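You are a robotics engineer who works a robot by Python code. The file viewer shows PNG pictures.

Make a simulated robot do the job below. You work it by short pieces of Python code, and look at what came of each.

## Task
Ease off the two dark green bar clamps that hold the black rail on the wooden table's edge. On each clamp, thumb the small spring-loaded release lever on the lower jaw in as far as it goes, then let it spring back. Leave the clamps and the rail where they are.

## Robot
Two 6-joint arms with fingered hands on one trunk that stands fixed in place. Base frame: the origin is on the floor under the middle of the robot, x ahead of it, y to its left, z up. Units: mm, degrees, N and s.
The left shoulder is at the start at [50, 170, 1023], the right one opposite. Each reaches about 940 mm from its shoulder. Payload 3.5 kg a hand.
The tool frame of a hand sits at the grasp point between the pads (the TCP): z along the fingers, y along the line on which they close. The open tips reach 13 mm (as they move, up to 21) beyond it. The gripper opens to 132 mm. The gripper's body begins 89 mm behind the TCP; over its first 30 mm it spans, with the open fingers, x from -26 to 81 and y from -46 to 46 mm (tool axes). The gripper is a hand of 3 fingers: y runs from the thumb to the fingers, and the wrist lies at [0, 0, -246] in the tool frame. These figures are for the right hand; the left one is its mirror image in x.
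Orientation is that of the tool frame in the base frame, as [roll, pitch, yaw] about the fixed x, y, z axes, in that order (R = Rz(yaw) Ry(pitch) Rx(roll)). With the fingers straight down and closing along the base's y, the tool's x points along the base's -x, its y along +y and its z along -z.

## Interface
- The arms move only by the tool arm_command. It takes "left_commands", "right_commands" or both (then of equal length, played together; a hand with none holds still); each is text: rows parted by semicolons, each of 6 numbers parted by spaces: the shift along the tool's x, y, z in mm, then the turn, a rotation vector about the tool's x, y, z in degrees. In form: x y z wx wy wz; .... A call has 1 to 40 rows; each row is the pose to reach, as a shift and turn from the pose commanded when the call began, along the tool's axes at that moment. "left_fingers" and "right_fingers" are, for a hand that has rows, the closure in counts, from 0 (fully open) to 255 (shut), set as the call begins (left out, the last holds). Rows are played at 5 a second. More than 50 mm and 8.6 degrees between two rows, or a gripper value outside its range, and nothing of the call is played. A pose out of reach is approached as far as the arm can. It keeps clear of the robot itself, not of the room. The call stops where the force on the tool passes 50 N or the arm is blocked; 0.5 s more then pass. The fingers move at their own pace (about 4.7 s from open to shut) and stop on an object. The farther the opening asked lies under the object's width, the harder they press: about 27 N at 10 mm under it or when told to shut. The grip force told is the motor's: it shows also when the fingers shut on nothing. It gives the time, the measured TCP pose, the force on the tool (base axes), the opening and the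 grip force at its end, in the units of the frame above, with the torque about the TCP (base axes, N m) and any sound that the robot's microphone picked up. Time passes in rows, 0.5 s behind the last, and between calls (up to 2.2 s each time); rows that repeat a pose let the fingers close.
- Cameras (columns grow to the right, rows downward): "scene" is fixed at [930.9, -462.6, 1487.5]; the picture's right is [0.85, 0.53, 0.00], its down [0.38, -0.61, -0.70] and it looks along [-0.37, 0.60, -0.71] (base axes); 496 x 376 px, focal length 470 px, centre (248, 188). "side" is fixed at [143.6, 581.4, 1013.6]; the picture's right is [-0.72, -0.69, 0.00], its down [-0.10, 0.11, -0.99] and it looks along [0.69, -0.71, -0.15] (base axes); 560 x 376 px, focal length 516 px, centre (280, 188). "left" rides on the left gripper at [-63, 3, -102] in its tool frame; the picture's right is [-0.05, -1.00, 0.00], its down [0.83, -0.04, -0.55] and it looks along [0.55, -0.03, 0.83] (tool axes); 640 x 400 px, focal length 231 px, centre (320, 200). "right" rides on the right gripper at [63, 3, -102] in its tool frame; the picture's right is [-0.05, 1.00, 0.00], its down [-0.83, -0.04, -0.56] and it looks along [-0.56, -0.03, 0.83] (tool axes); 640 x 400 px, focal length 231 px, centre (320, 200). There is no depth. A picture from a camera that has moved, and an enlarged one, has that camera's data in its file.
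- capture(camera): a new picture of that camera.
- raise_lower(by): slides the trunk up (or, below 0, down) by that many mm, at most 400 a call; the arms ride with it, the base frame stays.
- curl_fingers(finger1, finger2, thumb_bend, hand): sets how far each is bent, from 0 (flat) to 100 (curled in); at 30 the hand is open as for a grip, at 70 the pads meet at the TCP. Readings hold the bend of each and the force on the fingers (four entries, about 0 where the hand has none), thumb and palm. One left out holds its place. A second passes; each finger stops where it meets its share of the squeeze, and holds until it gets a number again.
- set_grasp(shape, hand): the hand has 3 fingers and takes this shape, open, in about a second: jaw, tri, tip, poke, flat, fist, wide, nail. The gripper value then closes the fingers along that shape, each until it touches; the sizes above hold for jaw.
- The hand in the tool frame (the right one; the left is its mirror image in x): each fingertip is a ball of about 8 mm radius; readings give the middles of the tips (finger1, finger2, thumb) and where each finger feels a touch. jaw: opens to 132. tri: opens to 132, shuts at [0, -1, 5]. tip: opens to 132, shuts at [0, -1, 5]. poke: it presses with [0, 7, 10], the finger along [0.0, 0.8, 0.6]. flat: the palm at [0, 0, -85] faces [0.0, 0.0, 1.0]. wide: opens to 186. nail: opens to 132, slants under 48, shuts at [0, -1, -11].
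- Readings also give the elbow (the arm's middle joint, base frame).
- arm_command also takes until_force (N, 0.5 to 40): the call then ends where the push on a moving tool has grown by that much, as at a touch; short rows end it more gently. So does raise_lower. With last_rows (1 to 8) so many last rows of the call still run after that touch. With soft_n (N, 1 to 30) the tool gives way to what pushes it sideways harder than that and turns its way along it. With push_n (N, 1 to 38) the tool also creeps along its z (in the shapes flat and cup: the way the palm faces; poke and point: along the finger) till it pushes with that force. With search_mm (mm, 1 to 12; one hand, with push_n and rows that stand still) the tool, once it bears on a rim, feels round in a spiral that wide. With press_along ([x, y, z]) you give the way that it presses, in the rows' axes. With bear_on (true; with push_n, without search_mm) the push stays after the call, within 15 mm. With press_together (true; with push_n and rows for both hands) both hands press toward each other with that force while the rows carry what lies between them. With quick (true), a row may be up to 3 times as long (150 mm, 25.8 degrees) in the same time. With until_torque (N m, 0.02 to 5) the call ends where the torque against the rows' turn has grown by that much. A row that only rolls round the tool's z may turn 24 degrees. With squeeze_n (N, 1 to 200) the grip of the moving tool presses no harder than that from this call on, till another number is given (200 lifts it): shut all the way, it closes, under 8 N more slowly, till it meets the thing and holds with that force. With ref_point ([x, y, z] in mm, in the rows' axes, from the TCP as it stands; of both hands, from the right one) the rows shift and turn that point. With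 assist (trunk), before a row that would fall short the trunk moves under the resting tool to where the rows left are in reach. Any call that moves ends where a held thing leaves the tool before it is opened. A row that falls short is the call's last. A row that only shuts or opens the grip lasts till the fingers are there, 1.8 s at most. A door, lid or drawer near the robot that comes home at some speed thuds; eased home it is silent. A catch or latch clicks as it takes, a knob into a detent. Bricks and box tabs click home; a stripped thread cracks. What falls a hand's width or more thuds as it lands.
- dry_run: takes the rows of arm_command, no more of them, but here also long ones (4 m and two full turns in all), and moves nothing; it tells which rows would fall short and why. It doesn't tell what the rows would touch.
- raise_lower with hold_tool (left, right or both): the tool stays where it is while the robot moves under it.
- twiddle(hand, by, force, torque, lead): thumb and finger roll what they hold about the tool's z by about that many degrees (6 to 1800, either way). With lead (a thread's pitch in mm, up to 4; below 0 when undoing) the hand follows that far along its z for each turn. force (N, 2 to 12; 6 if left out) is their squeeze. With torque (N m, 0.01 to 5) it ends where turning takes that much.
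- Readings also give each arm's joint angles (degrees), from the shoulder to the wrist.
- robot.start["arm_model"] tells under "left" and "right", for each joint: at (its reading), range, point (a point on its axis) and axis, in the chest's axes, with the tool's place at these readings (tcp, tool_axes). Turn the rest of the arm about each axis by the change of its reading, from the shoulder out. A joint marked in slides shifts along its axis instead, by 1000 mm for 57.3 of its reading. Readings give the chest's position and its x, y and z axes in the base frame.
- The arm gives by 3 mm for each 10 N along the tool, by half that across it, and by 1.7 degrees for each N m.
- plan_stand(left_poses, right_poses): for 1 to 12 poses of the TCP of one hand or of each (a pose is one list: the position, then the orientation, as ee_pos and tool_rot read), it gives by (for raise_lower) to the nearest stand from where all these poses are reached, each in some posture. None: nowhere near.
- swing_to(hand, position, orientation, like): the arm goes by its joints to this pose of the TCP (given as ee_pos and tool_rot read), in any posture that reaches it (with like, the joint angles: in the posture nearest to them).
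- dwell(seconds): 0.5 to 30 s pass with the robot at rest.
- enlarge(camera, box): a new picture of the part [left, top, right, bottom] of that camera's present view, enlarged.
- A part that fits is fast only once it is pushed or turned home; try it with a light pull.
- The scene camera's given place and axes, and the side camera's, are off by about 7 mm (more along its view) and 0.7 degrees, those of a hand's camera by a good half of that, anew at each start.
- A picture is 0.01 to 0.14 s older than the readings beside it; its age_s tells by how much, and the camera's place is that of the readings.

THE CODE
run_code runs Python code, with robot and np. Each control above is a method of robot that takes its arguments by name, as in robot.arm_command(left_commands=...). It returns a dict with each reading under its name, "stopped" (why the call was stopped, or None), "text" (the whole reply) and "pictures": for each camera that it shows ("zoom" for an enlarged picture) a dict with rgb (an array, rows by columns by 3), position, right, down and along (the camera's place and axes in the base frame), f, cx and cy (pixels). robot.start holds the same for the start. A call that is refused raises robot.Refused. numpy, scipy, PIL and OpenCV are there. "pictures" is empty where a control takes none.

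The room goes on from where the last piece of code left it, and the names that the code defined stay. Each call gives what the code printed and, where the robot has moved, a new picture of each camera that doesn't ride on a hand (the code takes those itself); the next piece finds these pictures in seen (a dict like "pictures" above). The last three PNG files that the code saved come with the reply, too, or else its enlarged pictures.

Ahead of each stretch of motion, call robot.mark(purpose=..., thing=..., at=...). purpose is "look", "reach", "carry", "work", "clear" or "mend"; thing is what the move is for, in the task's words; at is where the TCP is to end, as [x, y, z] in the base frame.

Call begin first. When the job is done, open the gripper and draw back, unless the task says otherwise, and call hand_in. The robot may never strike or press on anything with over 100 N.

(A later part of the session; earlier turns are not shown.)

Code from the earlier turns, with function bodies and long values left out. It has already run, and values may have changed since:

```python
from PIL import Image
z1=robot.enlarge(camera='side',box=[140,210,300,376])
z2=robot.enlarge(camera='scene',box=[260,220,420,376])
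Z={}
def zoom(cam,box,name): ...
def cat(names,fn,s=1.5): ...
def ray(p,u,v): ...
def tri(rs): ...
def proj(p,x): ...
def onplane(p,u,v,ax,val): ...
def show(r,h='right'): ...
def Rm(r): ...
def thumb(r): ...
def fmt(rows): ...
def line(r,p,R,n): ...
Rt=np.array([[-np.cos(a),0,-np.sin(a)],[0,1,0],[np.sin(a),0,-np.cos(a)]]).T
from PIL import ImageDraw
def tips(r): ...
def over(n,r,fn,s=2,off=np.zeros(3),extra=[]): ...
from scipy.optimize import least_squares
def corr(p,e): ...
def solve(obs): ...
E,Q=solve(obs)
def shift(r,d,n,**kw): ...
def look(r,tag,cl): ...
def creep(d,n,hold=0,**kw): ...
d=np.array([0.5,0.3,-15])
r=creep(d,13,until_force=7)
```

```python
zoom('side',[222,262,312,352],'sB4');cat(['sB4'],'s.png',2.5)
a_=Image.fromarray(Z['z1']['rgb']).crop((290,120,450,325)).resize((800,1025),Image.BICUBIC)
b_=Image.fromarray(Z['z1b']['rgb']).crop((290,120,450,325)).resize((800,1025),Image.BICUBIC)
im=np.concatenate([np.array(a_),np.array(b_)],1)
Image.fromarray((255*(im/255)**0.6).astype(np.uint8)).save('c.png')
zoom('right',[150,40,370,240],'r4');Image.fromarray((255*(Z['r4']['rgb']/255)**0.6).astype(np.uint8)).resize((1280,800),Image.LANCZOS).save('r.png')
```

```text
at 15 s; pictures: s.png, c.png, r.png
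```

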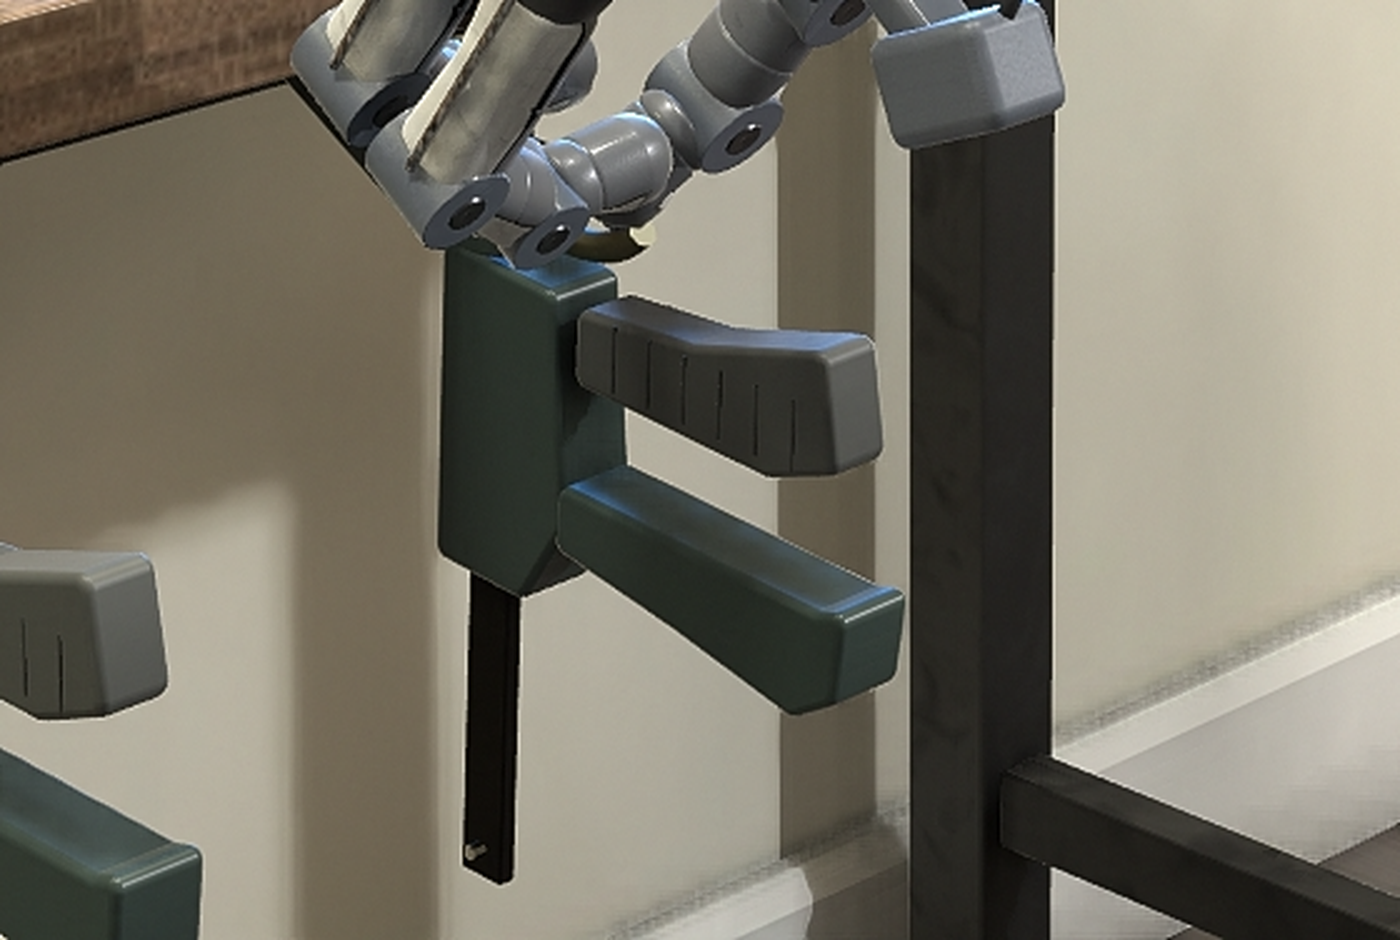

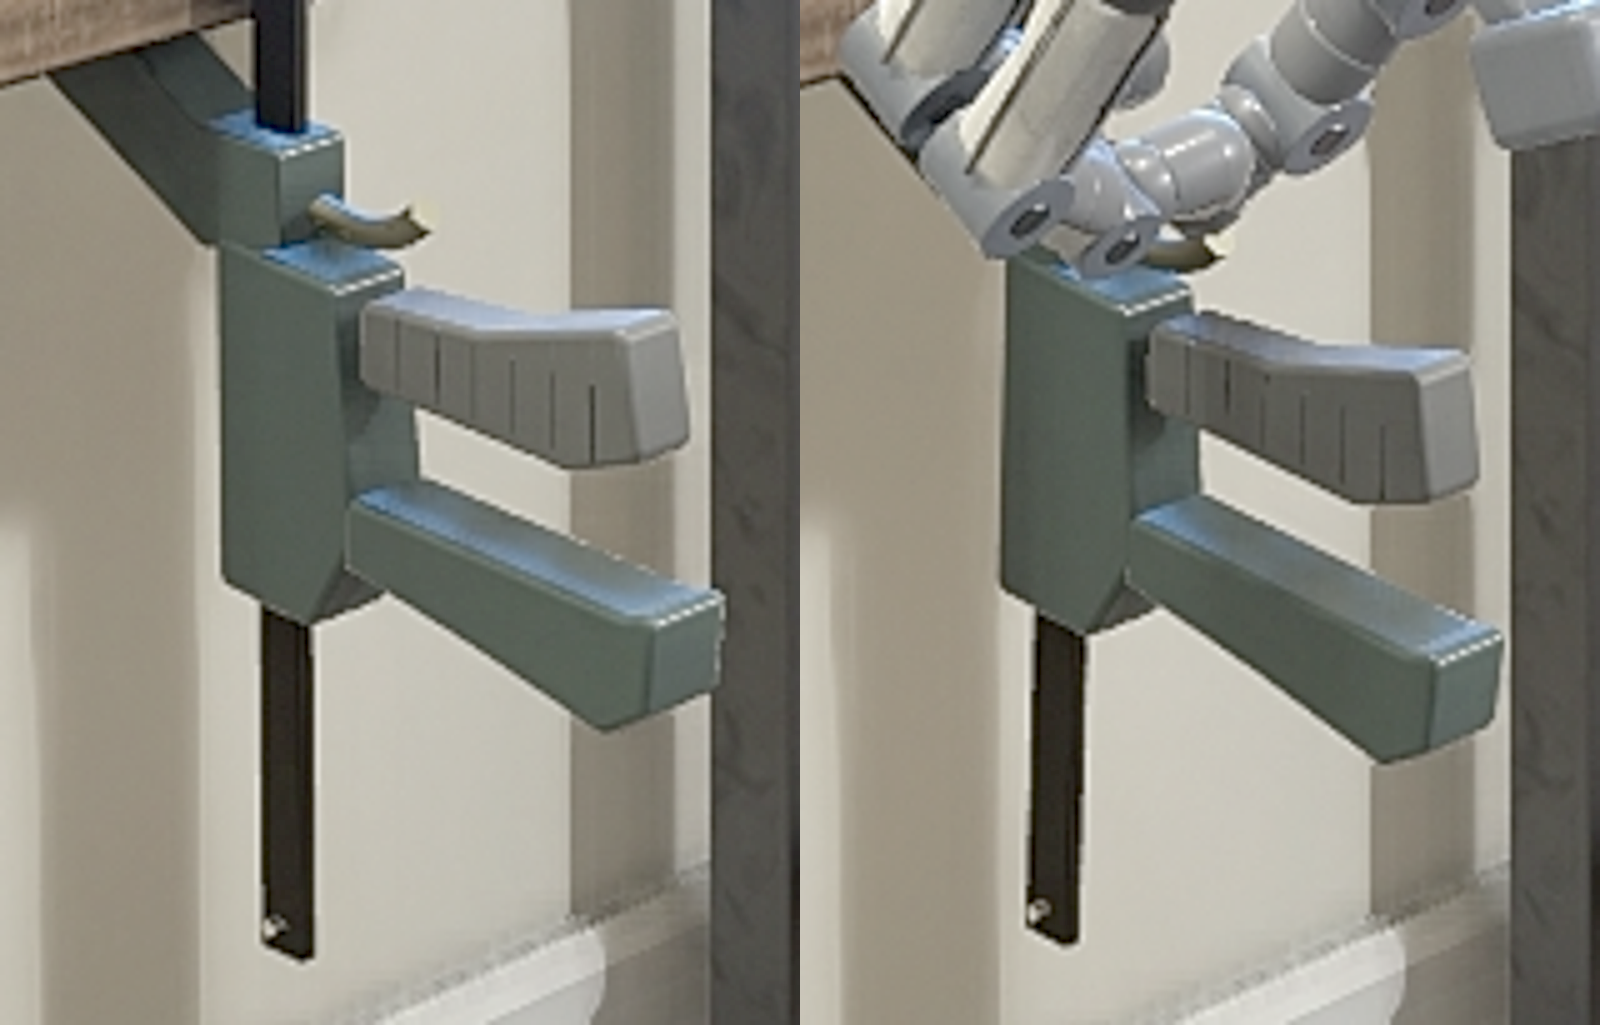

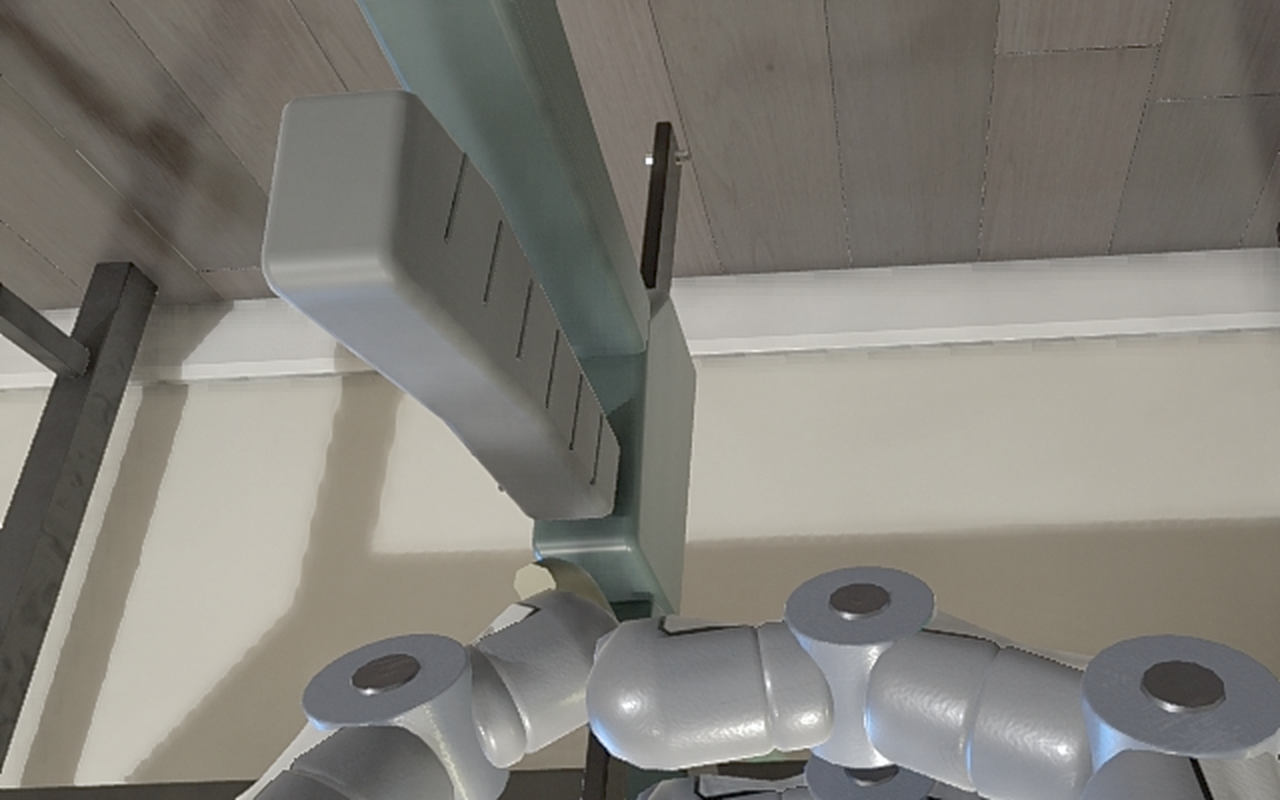

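```python
q=corr(Z['z1'],E['s'])
for k,(b,a,dy) in {'pin':((271,928),(1035,912),5),'bar end':((303,963),(1067,947),2.5),'body bottom':((311,623),(1086,634),9),'body back bottom':((223,577),(1000,583),9),'body top':((336,290),(1126,310),8),'handle bottom':((604,731),(1385,765),8),'handle top':((655,620),(1436,660),8),'trig':((627,333),(1422,375),6),'lever':((423,217),(1216,244),0)}.items():
    B=onplane(q,290+b[0]/5,120+b[1]/5,1,-57.6+dy);A=onplane(q,290+(a[0]-800)/5,120+a[1]/5,1,-57.6+dy);print(k,B,A,A-B)
for k,(b,a,dy) in {'upper front bottom':((729,238),(716,243),-9),'upper front top':((768,106),(740,110),-9),'hole':((951,248),(936,248),-9),'bar base':((704,490),(719,523),-2.5),'block corner':((672,521),(681,560),-7),'root':((658,504),(678,543),0),'body top':((541,547),(563,595),-8),'trig end':((55,225),(71,293),-6),'trig root bottom':((484,565),(510,617),-6),'lever under':((490,432),(505,478),-2)}.items():
    B=onplane(corr(Z['c2'],E['c']),b[0]/2,b[1]/2,1,-57.6+dy);A=onplane(corr(Z['c3'],E['c']),a[0]/2,a[1]/2,1,-57.6+dy);print(k,B,A,A-B)
q=corr(Z['top'],E['c'])
for k,(u,v,dy) in {'pad front bottom':(447,428,-13),'pad back bottom':(632,516,-13)}.items(): print(k,onplane(q,u/2,v/2,1,-57.6+dy))
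for zt in (750,755):print([onplane(q,u/2,v/2,2,zt) for u,v in ((458,537),(543,583),(300,390),(110,745))])
```

```text
pin [853.6 -52.6 567.3] [862.8 -52.6 567.2] [ 9.2  0.  -0.1]
bar end [848.3 -55.1 561.9] [857.4 -55.1 561.7] [ 9.1  0.  -0.1]
body bottom [838.3 -48.6 627.6] [844.6 -48.6 623.9] [ 6.2  0.  -3.7]
body back bottom [860.3 -48.6 629.5] [866.2 -48.6 626.7] [ 5.9  0.  -2.7]
body top [832.5 -49.6 686.7] [835.  -49.6 682.7] [ 2.5  0.  -4.1]
handle bottom [770.6 -49.6 628.9] [774.9 -49.6 621.8] [ 4.3  0.  -7. ]
handle top [759.3 -49.6 650.7] [763.5 -49.6 642.8] [ 4.2  0.  -7.8]
trig [767.3 -51.6 695.2] [768.4 -51.6 688. ] [ 1.1  0.  -7.2]
lever [820.  -57.6 700.2] [821.7 -57.6 695.2] [ 1.7  0.  -5. ]
upper front bottom [847.4 -66.6 773.1] [846.2 -66.6 770.8] [-1.2  0.  -2.3]
upper front top [847.9 -66.6 801.5] [845.2 -66.6 798.1] [-2.7  0.  -3.4]
hole [870.  -66.6 792.9] [868.6 -66.6 791.5] [-1.5  0.  -1.4]
bar base [850.3 -60.1 707.5] [852.9 -60.1 702.2] [ 2.6  0.  -5.3]
block corner [848.6 -64.6 705.9] [850.8 -64.6 698.5] [ 2.1  0.  -7.4]
root [845.1 -57.6 694.3] [848.4 -57.6 688.2] [ 3.4  0.  -6.1]
body top [834.9 -65.6 686.5] [838.7 -65.6 678.5] [ 3.8  0.  -8. ]
trig end [768.8 -63.6 695.2] [771.9 -63.6 681.7] [  3.1  -0.  -13.5]
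trig root bottom [828.2 -63.6 671.4] [832.7 -63.6 662.7] [ 4.4  0.  -8.7]
lever under [824.5 -59.6 694. ] [827.4 -59.6 685.6] [ 2.9 -0.  -8.4]
pad front bottom [887.9 -70.6 769.7]
pad back bottom [917.6 -70.6 772.4]
[array([895.3, -75.6, 750. ]), array([909.4, -75.7, 750. ]), array([864.1, -66. , 750. ]), array([ 863.8, -134. ,  750. ])]
[array([895.6, -78.3, 755. ]), array([909.6, -78.4, 755. ]), array([864.6, -68.7, 755. ]), array([ 864.3, -136.2,  755. ])]
at 15 s; pictures: none, as the robot has not moved
```

```python
def path(ds,**kw):
    return robot.arm_command(right_commands=fmt([np.r_[Rt.T@np.array(d,float),0,0,0] for d in ds]),**kw)
robot.mark(purpose='mend',thing='release lever of the right bar clamp',at=[804,-16,711])
r=path([[0,0,3],[0,0,6],[-1,0,9],[-4,-.3,11],[-9,-.5,11],[-14,-.5,10],[-18,-.5,8],[-20,-.5,5]]);show(r);print(thumb(r))
look(r,'4','B')
```

```text
stopped: None
clock: 16.9
right_ee_pos: [804.4, -16.5, 710.3]
right_tool_rot: [179.8, 35.0, 179.9]
right_ft_force: [-0.7, -0.2, -0.3]
right_wrist_torque: [-0.03, 0.0, 0.01]
right_finger_gap: 19.4
right_finger_force: 0.0
right_shape: fingers
right_bend: [90.0, 90.0, 44.0]
right_finger forces: [0.0, 0.0, 0.0, 0.0, 0.0, 0.0]
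right_fingertips: [[12.0, -18.0, -25.8], [-12.1, -18.1, -26.0], [-0.2, -39.6, -1.4]]
right_joint angles: [-14.0, 80.2, 0.0, 12.6, -10.8, -46.5, -71.0]
right_elbow: [565.1, -41.7, 931.5]
right joints allow a turn about the tool's z of: [240.0, -100.0]
chest position: [0.8, -0.1, 1022.9]
[803.8 -56.1 711.4]
at 17 s; pictures: scene, side, s_look.png, c_look.png, r_look.png
```

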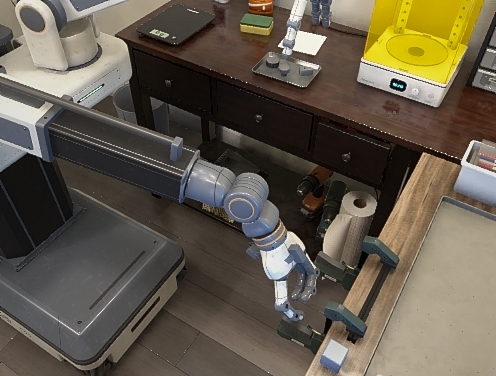

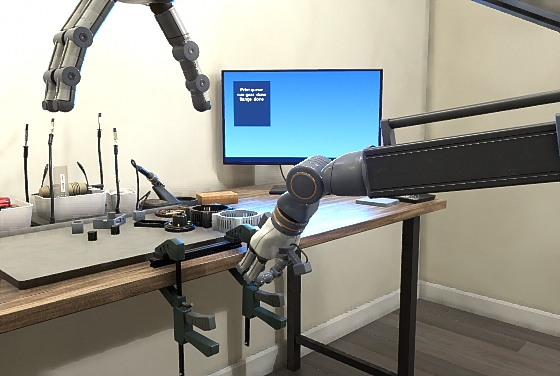

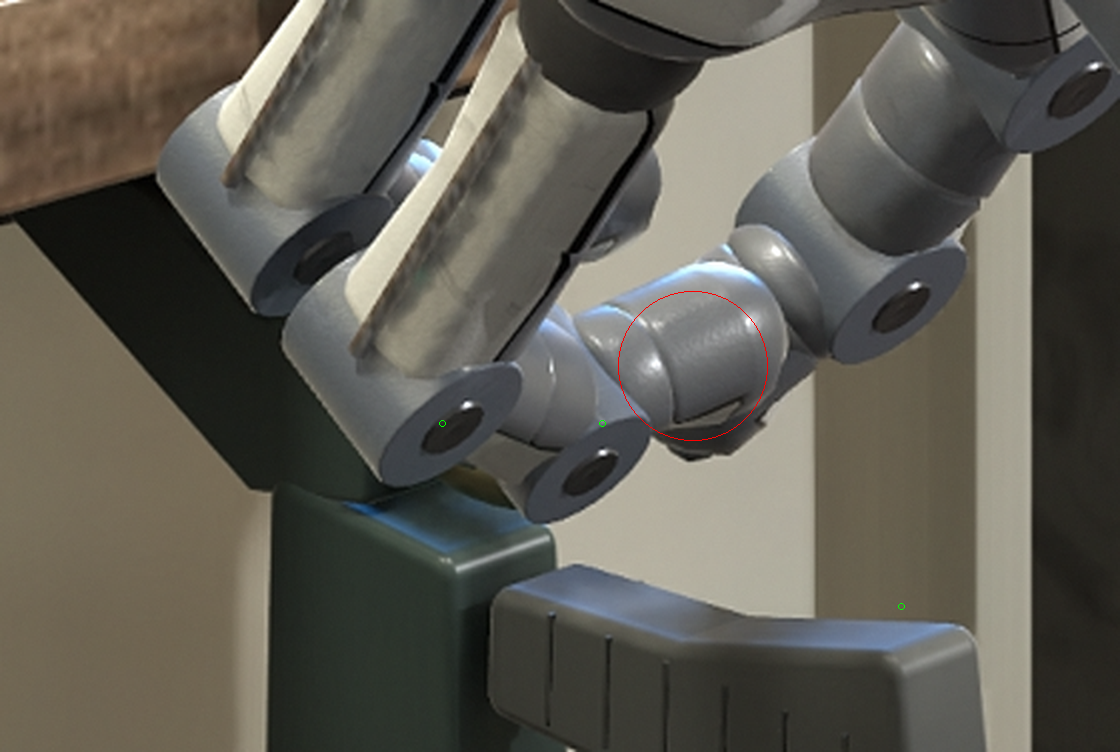

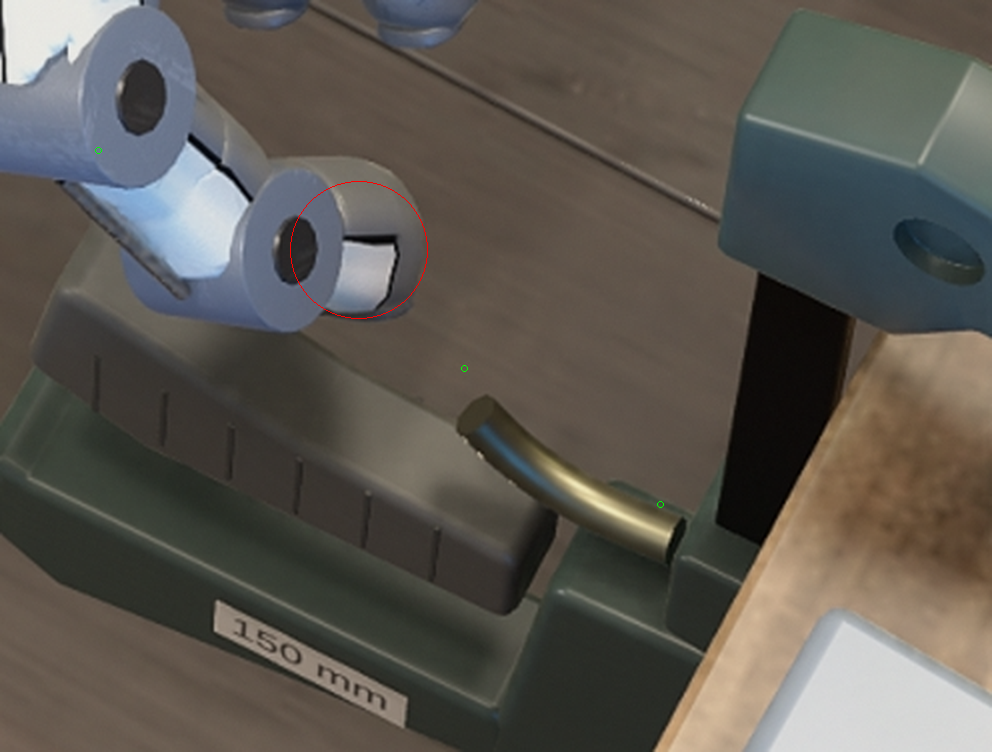

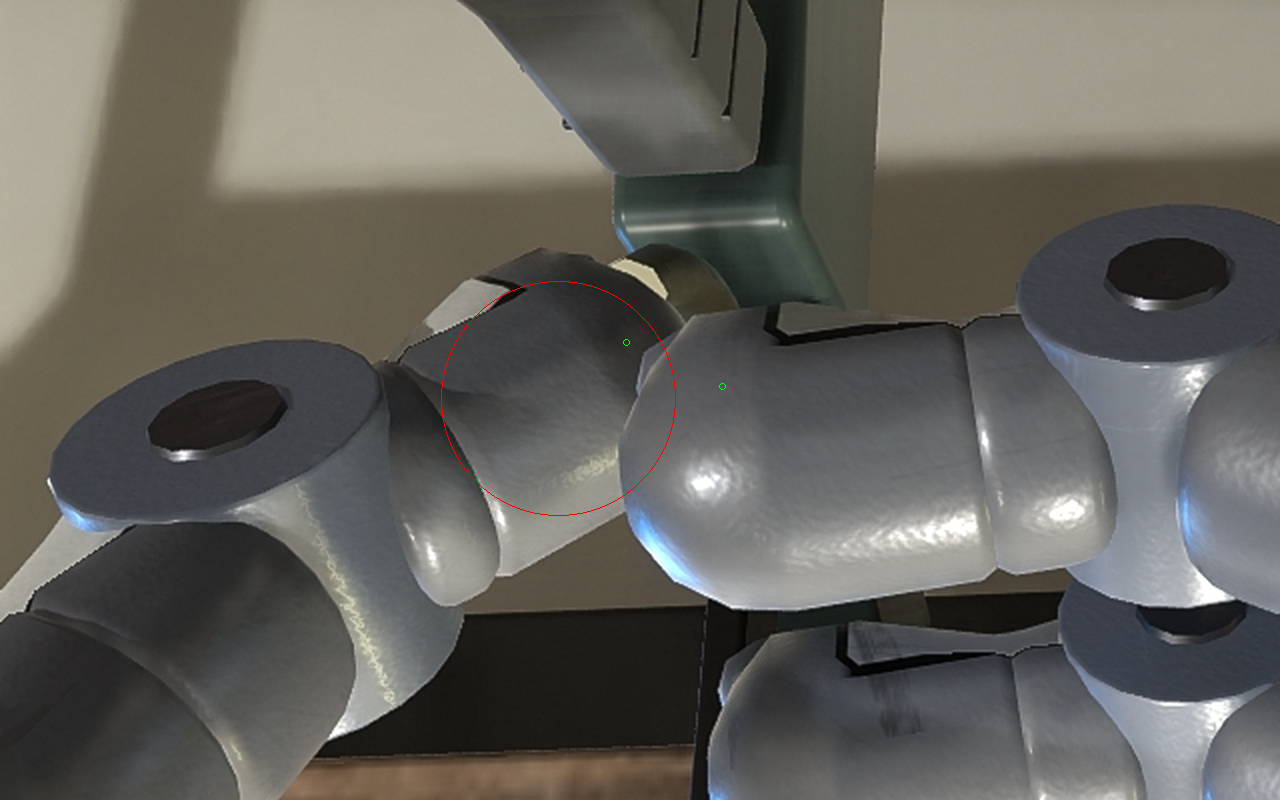

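```python
r4=r
def T3(*l): return tri([ray(corr(Z[n],E[n[0]]),u/2,v/2) for n,u,v in l])
print('tip before',T3(('s2',604,424),('r2',627,352),('c1',470,660)))
print('tip now',T3(('c4',477,414),('r4',630,294),('s3',596,463)))
print('trig end +y',T3(('s4',897,661),('c4',114,214)),'-y',T3(('s4',968,628),('c4',68,286)))
print('trig root -y',T3(('s4',577,565),('c4',522,558)))
print('body corner -y',T3(('s4',548,528),('c4',561,591),('r4',620,220)), 'before',T3(('s2',565,500),('c2',541,547),('r2',620,283)))
q=corr(Z['s4'],E['s'])
for u,v in ((577,565),(660,590),(745,615),(850,620),(955,623)):print(onplane(q,u/2,v/2,1,-66))
q=corr(Z['c4'],E['c'])
for u,v in ((477,414),(510,452),(550,483),(600,511),(640,527),(676,540)):print(onplane(q,u/2,v/2,1,-59.3))
```

```text
tip before (array([819.6, -57.5, 701.6]), [0.7, 0.8, 0.2])
tip now (array([822.3, -59. , 695.5]), [0.1, 0.3, 0.2])
trig end +y (array([772.2, -54.7, 687. ]), [0.3, 0.3]) -y (array([772.3, -66. , 687.6]), [0.0, 0.0])
trig root -y (array([832.4, -65.2, 680. ]), [0.6, 0.6])
body corner -y (array([838.4, -66.7, 681.5]), [0.8, 0.2, 0.8]) before (array([834.8, -65.6, 686.8]), [0.7, 0.1, 0.7])
[832.5 -66.  679.6]
[819.2 -66.  680. ]
[806.  -66.  680.5]
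[789.9 -66.  684. ]
[774.2 -66.  687.6]
[822.4 -59.3 695.8]
[827.2 -59.3 691.4]
[832.6 -59.3 689.4]
[839.1 -59.3 689.2]
[844.1 -59.3 690.5]
[848.5 -59.3 691.9]
at 17 s; pictures: none, as the robot has not moved
```

```python
Q['B tip']=np.array([822.3,-59.2,695.5]);Q['B root']=np.array([848.5,-59.3,691.9]);Q['B trig top end +y']=np.array([772.2,-54.7,687.])
robot.mark(purpose='reach',thing='release lever of the right bar clamp',at=[807,16,695])
r=robot.curl_fingers(thumb_bend=30,hand='right');print(r['right_bend'],r['right_fingertips'],thumb(r))
if r['right_fingertips'][2][1]<-70:
    d=np.array([809,-59.2,693])-thumb(r);print(d)
    r=shift(r,d,8);show(r);print(thumb(r))
look(r,'5','B')
```

```text
[90.0, 90.0, 30.0] [[12.0, -18.0, -25.8], [-12.1, -18.1, -26.0], [-0.6, -73.9, 4.2]] [807.5 -90.5 707.3]
[  1.5  31.3 -14.3]
stopped: None
clock: 19.8
right_ee_pos: [807.1, 15.2, 696.9]
right_tool_rot: [179.9, 34.9, -180.0]
right_ft_force: [0.1, 0.6, -0.7]
right_wrist_torque: [0.0, 0.03, 0.0]
right_finger_gap: 50.5
right_finger_force: 0.0
right_shape: fingers
right_bend: [90.0, 90.0, 22.0]
right_finger forces: [0.0, 0.1, 0.0, 0.0, 0.0, 0.1]
right_fingertips: [[12.0, -18.0, -25.8], [-12.1, -18.1, -26.0], [-0.1, -75.0, 4.5]]
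right_joint angles: [-16.7, 79.2, 0.0, 13.4, -13.0, -46.0, -67.2]
right_elbow: [570.0, -13.1, 920.7]
right joints allow a turn about the tool's z of: [240.0, -100.0]
chest position: [0.8, -0.1, 1022.9]
[809.8 -59.8 693.2]
at 20 s; pictures: scene, side, s_look.png, c_look.png, r_look.png
```

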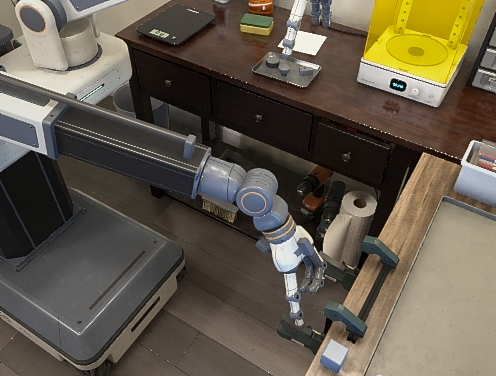

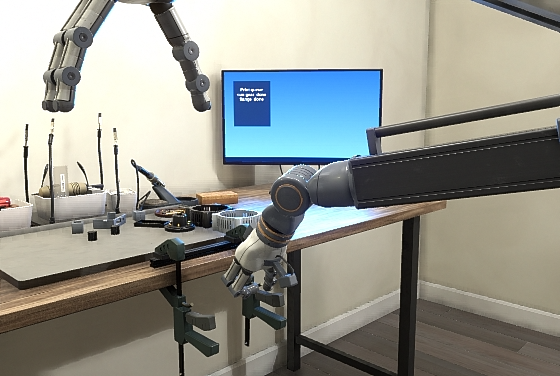

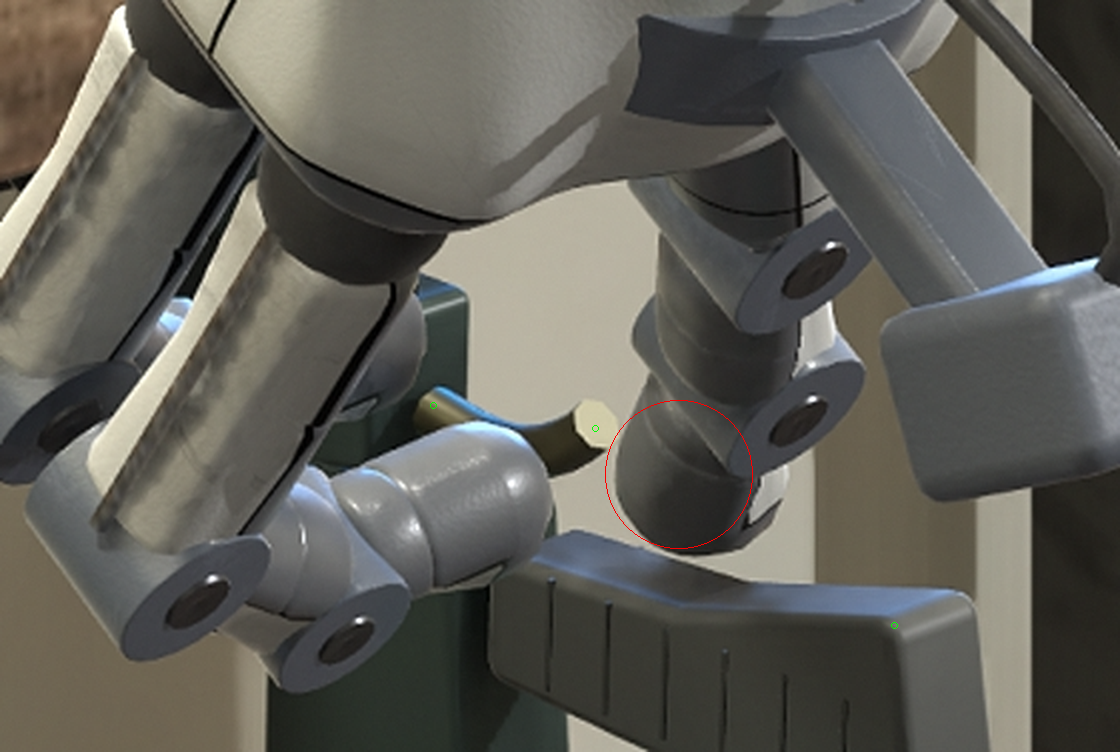

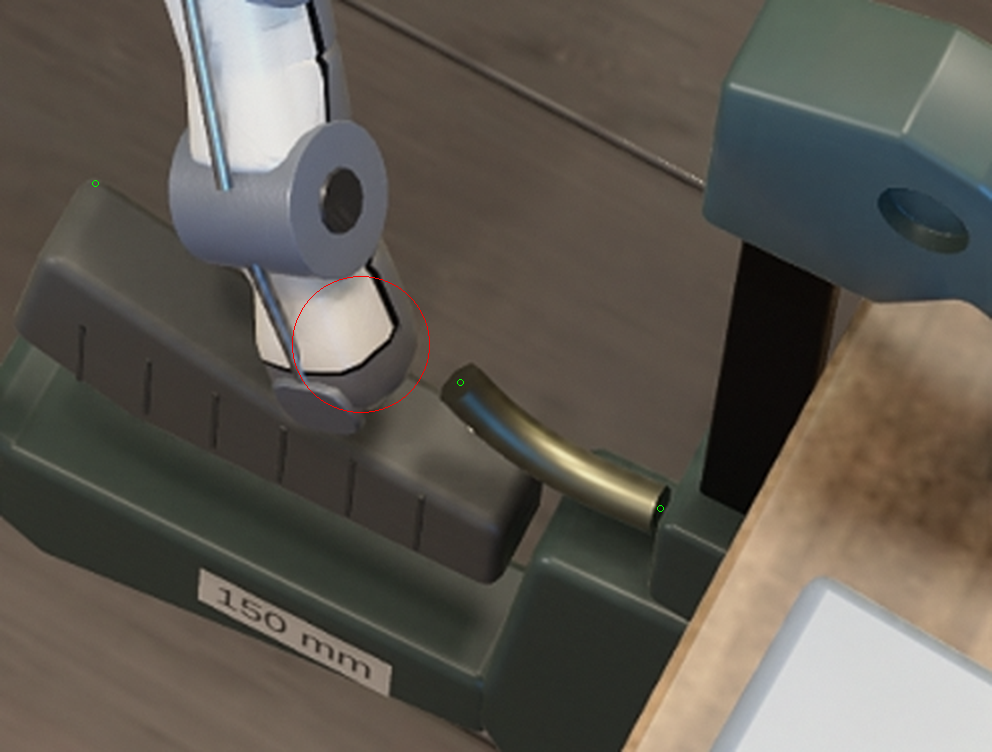

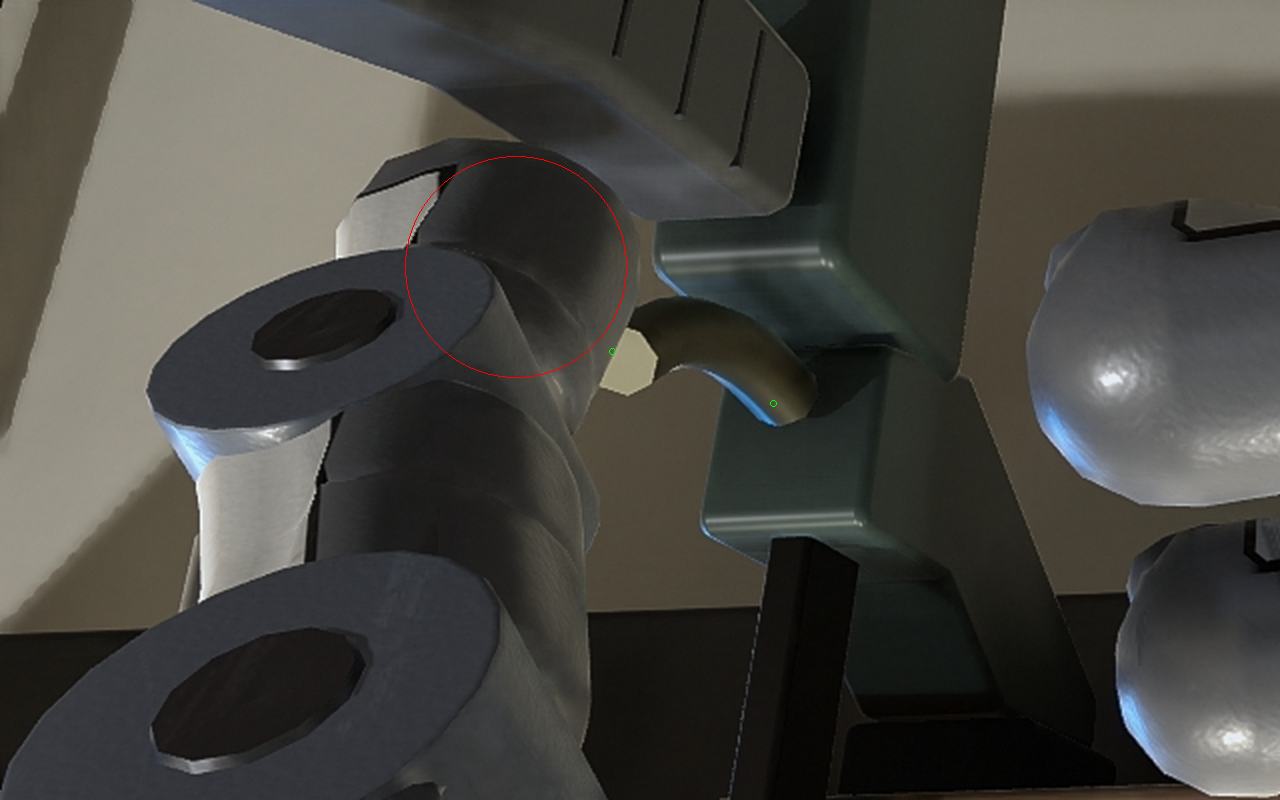

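```python
r5=r
robot.mark(purpose='work',thing='release lever of the right bar clamp',at=[815,17,701])
r=path([[1.5,1,-1.7],[3,1.4,-2.8],[4.3,1.4,-2.7],[5.3,1.4,-2],[6,1.4,-1],[6.5,1.4,0.3],[6.9,1.4,1.6],[7.3,1.4,3],[7.7,1.4,4.2]],until_force=6);show(r);print(thumb(r))
look(r,'6','B')
```

```text
stopped: None
clock: 22.1
right_ee_pos: [811.7, 16.2, 700.3]
right_tool_rot: [179.5, 34.8, 179.2]
right_ft_force: [-3.8, 0.1, -2.0]
right_wrist_torque: [0.18, 0.05, -0.31]
right_finger_gap: 50.6
right_finger_force: 2.5
right_shape: fingers
right_bend: [90.0, 90.0, 22.0]
right_finger forces: [0.0, 0.0, 0.0, 0.1, 4.5, 0.0]
right_fingertips: [[12.0, -18.0, -25.8], [-12.1, -18.1, -26.0], [-0.1, -75.0, 4.5]]
right_touch: [-, -, [-5.4, -74.7, 6.7]]
right_joint angles: [-16.6, 79.6, 0.0, 13.7, -12.8, -46.6, -66.7]
right_elbow: [578.0, -13.4, 921.7]
right joints allow a turn about the tool's z of: [240.0, -100.0]
chest position: [0.6, -0.1, 1022.9]
[813.7 -58.8 696.1]
at 22 s; pictures: scene, side, s_look.png, c_look.png, r_look.png
```

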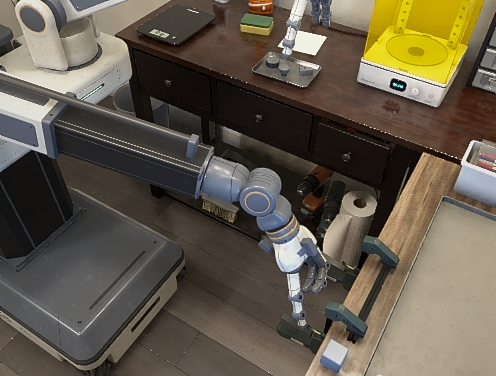

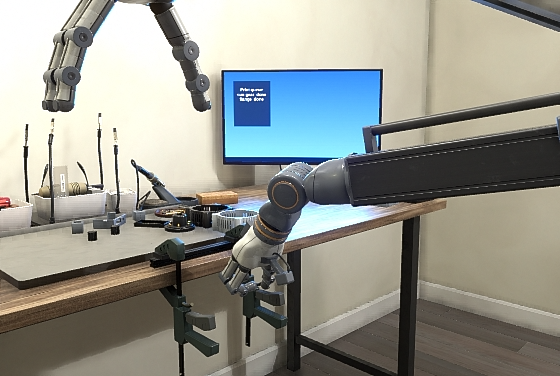

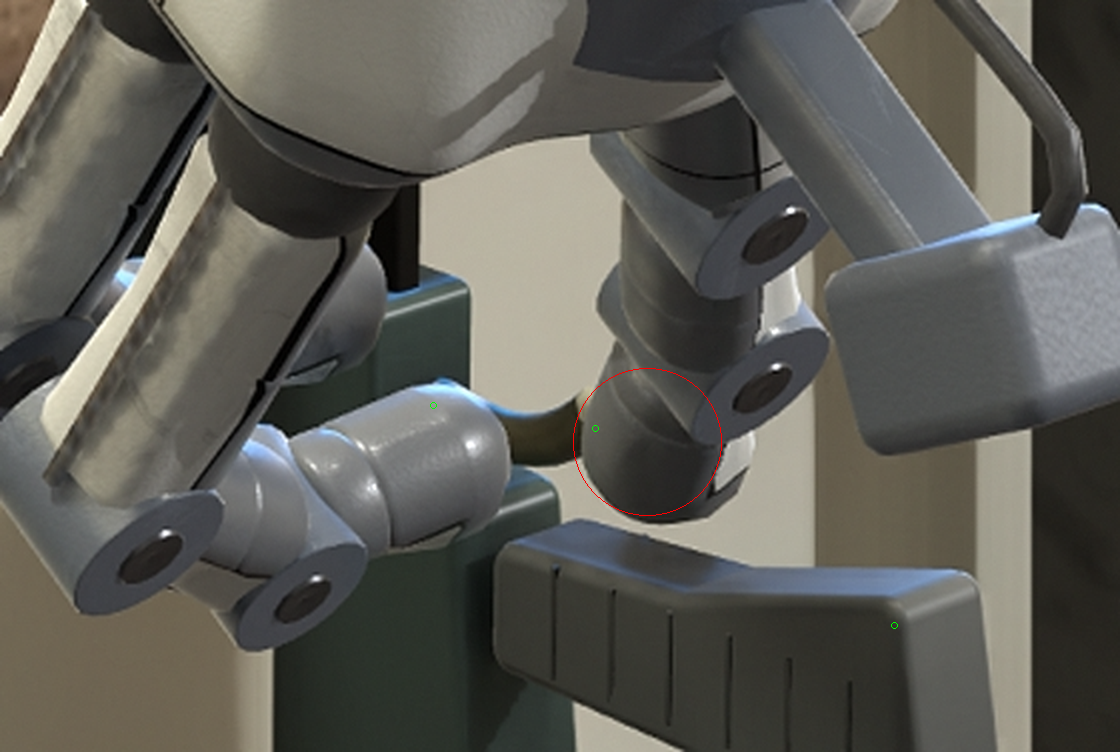

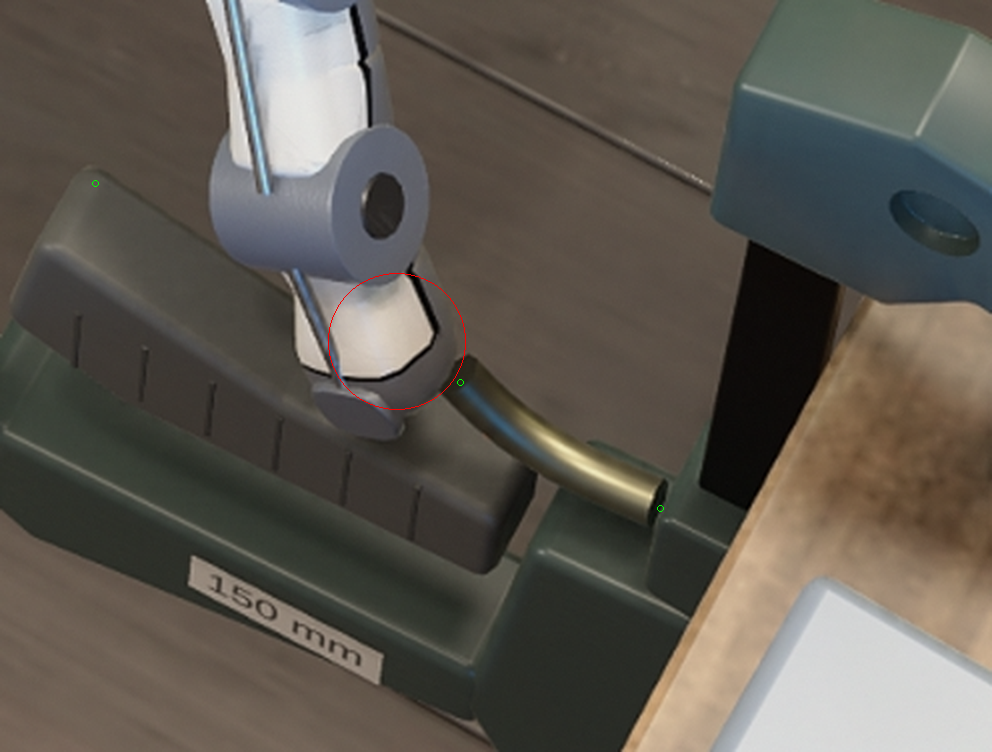

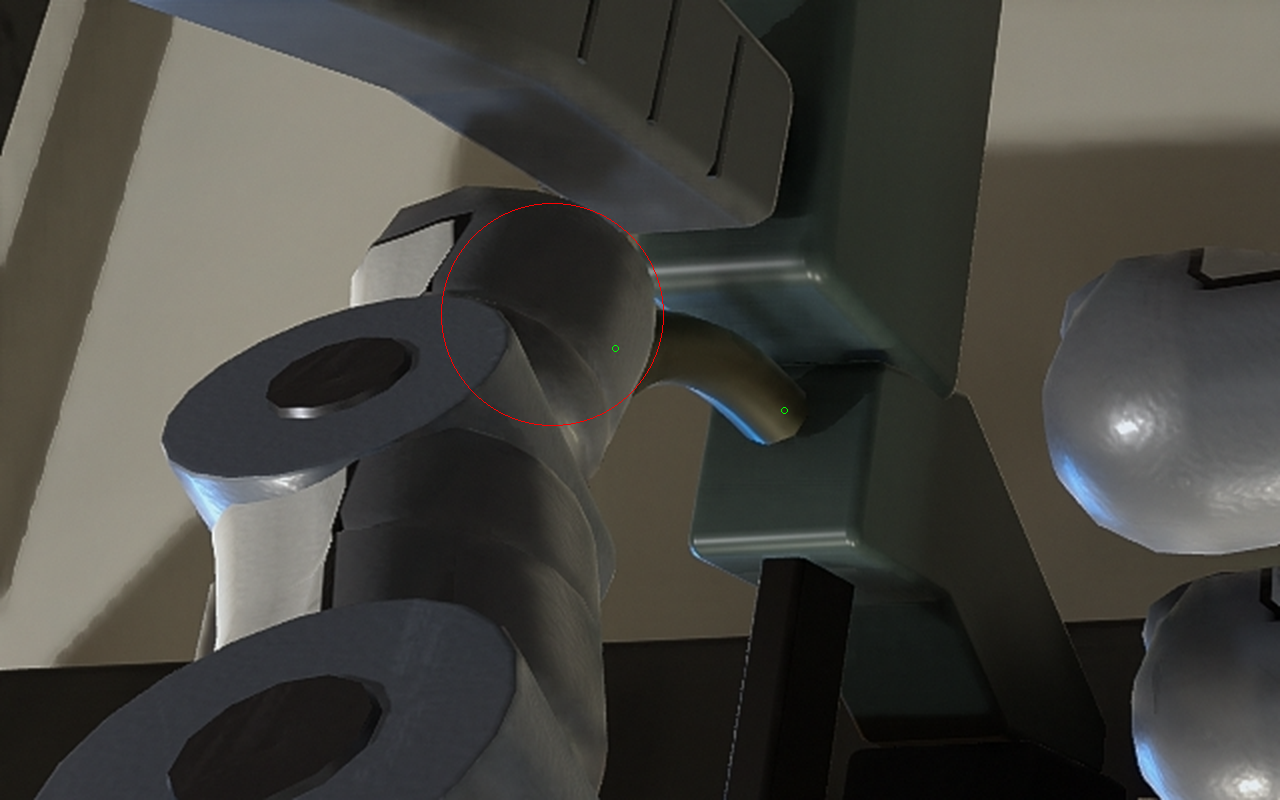

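```python
import cv2
r6=r
def g(n): return cv2.GaussianBlur(cv2.cvtColor(Z[n]['rgb'],cv2.COLOR_RGB2GRAY).astype(np.float32),(0,0),1.0)
def reg(a,b,polys,init,mode=cv2.MOTION_AFFINE):
    A,B=g(a),g(b);m=np.zeros(A.shape,np.uint8)
    for p in polys: cv2.fillPoly(m,[(np.array(p)/2).astype(np.int32)],1)
    ys,xs=np.nonzero(m);cx,cy=xs.mean(),ys.mean()
    from scipy.ndimage import map_coordinates as mc
    def W(x): return np.array([[1+x[2]/100,x[3]/100,x[0]-cx*x[2]/100-cy*x[3]/100],[x[4]/100,1+x[5]/100,x[1]-cx*x[4]/100-cy*x[5]/100]])
    Ah=A-cv2.GaussianBlur(A,(0,0),4);Bh=B-cv2.GaussianBlur(B,(0,0),4)
    def f(x):
        w=W(x)@np.array([xs,ys,np.ones_like(xs)]);return mc(Bh,[w[1],w[0]],order=1)-Ah[ys,xs]
    s=least_squares(f,np.r_[np.array(init)/2,0,0,0,0]+1e-2,diff_step=1e-2,loss='soft_l1');print(a,b,s.x.round(2))
    return cv2.warpAffine(Z[b]['rgb'],W(s.x),A.shape[::-1],flags=cv2.INTER_CUBIC|cv2.WARP_INVERSE_MAP)
def ana(a,Bw,box,s=6):
    A=cv2.cvtColor(Z[a]['rgb'],cv2.COLOR_RGB2GRAY).astype(float);B=cv2.cvtColor(Bw,cv2.COLOR_RGB2GRAY).astype(float)
    im=np.clip(np.dstack([A+(A-B),B,B])*1.8,0,255).astype(np.uint8)[box[1]//2:box[3]//2,box[0]//2:box[2]//2]
    return cv2.resize(im,None,fx=s,fy=s,interpolation=cv2.INTER_CUBIC)
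p4=[[(30,330),(520,570),(560,570),(690,580),(740,600),(650,740),(400,740),(10,520)],[(700,480),(715,470),(740,560),(695,560)]]
w1=reg('c4','c3',p4,[3,3])
p5=[[(x-16,y-31) for x,y in p] for p in p4]
w2=reg('c5','c6',p5,[-6,-10])
Image.fromarray(np.concatenate([ana('c4',w1,(430,370,760,640),5),ana('c5',w2,(414,340,744,610),5)],1)).save('c.png')
ps=[[(262,560),(440,545),(560,535),(600,550),(990,610),(990,745),(262,745)]]
w3=reg('s3','s2',ps,[14,-42])
pr=[[(660,150),(830,100),(990,100),(1000,400),(1000,540),(690,560),(700,450),(840,440),(840,330),(760,280),(670,280)]]
w4=reg('r5','r6',pr,[-8,15])
Image.fromarray(np.concatenate([ana('s3',w3,(400,400,730,670),5),ana('r5',w4,(580,230,910,500),5)],1)).save('s.png')
```

```text
c4 c3 [ 1.3  2.1 -0.9  0.9 -0.8  0.7]
c5 c6 [-3.2 -5.7  1.2 -2.4  1.4 -0.8]
s3 s2 [  7.6 -22.4  -2.1   3.2  -5.2 -11.1]
r5 r6 [-5.   7.5  5.7  2.1 -0.2  2.7]
at 22 s; pictures: c.png, s.png
```

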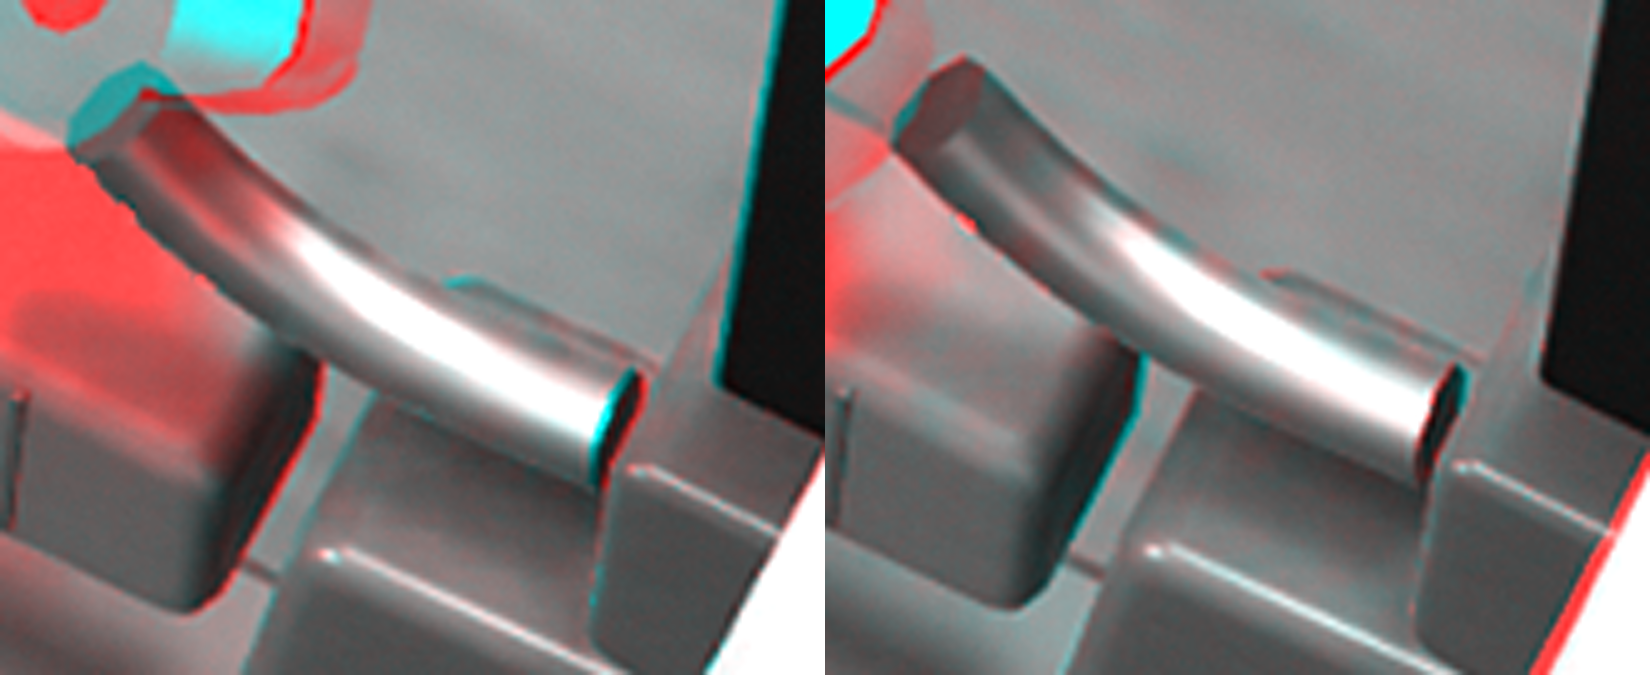

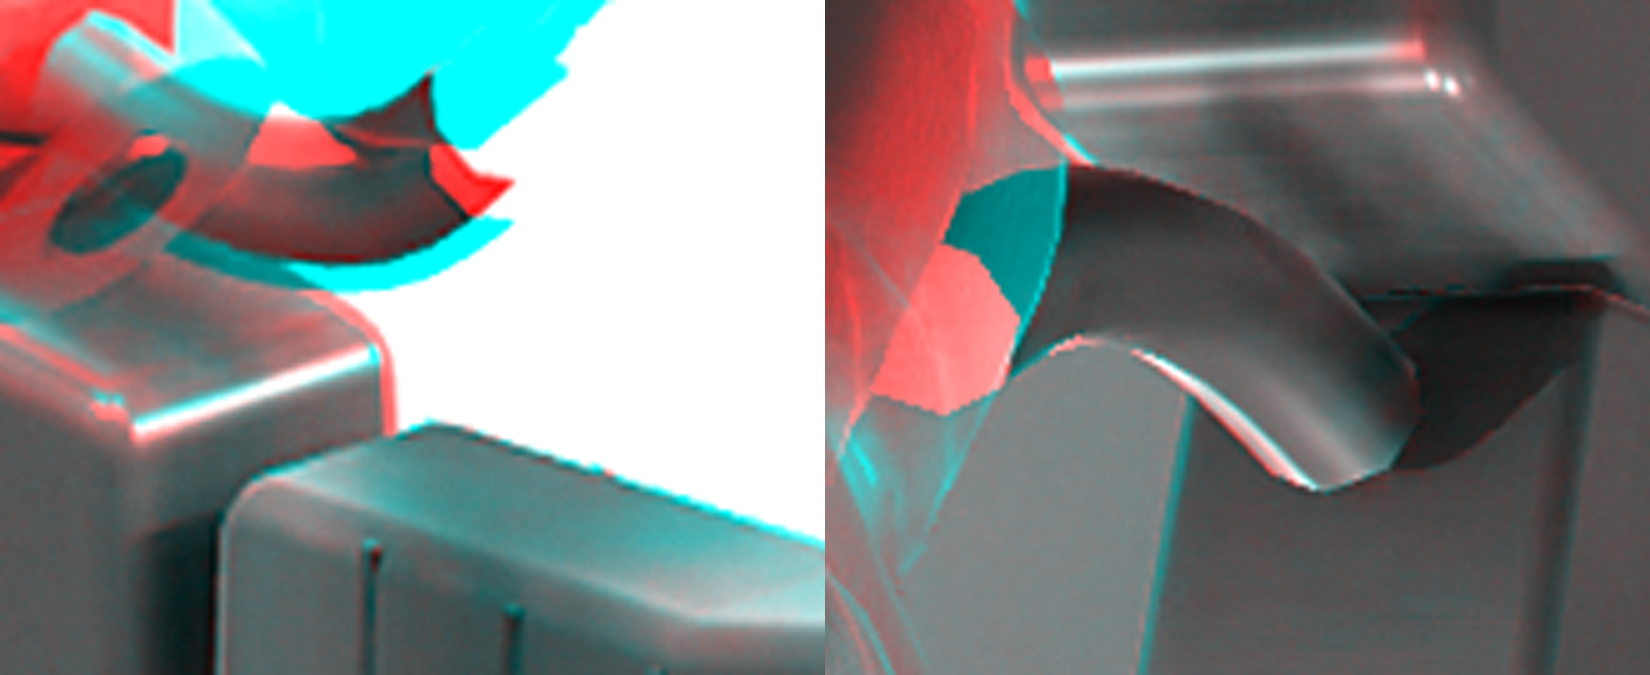

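```python
robot.mark(purpose='work',thing='release lever of the right bar clamp',at=[814,17,708])
r=creep([3,0,8],8,hold=0,until_force=7);show(r);print(thumb(r));r7=r
look(r,'7','B')
```

```text
stopped: None
clock: 24.2
right_ee_pos: [817.0, 14.6, 707.9]
right_tool_rot: [179.8, 34.9, 179.9]
right_ft_force: [-1.5, 0.0, 0.1]
right_wrist_torque: [-0.04, 0.01, -0.04]
right_finger_gap: 50.6
right_finger_force: 0.1
right_shape: fingers
right_bend: [90.0, 90.0, 23.0]
right_finger forces: [0.1, 0.0, 0.0, 0.0, 0.6, 0.0]
right_fingertips: [[12.0, -18.0, -25.8], [-12.1, -18.1, -26.0], [-0.5, -75.7, 3.7]]
right_touch: [-, -, [-0.1, -74.4, 12.0]]
right_joint angles: [-16.5, 80.4, 0.0, 13.8, -12.7, -47.2, -67.6]
right_elbow: [579.0, -12.0, 931.3]
right joints allow a turn about the tool's z of: [240.0, -100.0]
chest position: [0.7, -0.1, 1022.9]
[819.5 -61.1 704.9]
at 24 s; pictures: scene, side, s_look.png, c_look.png, r_look.png
```

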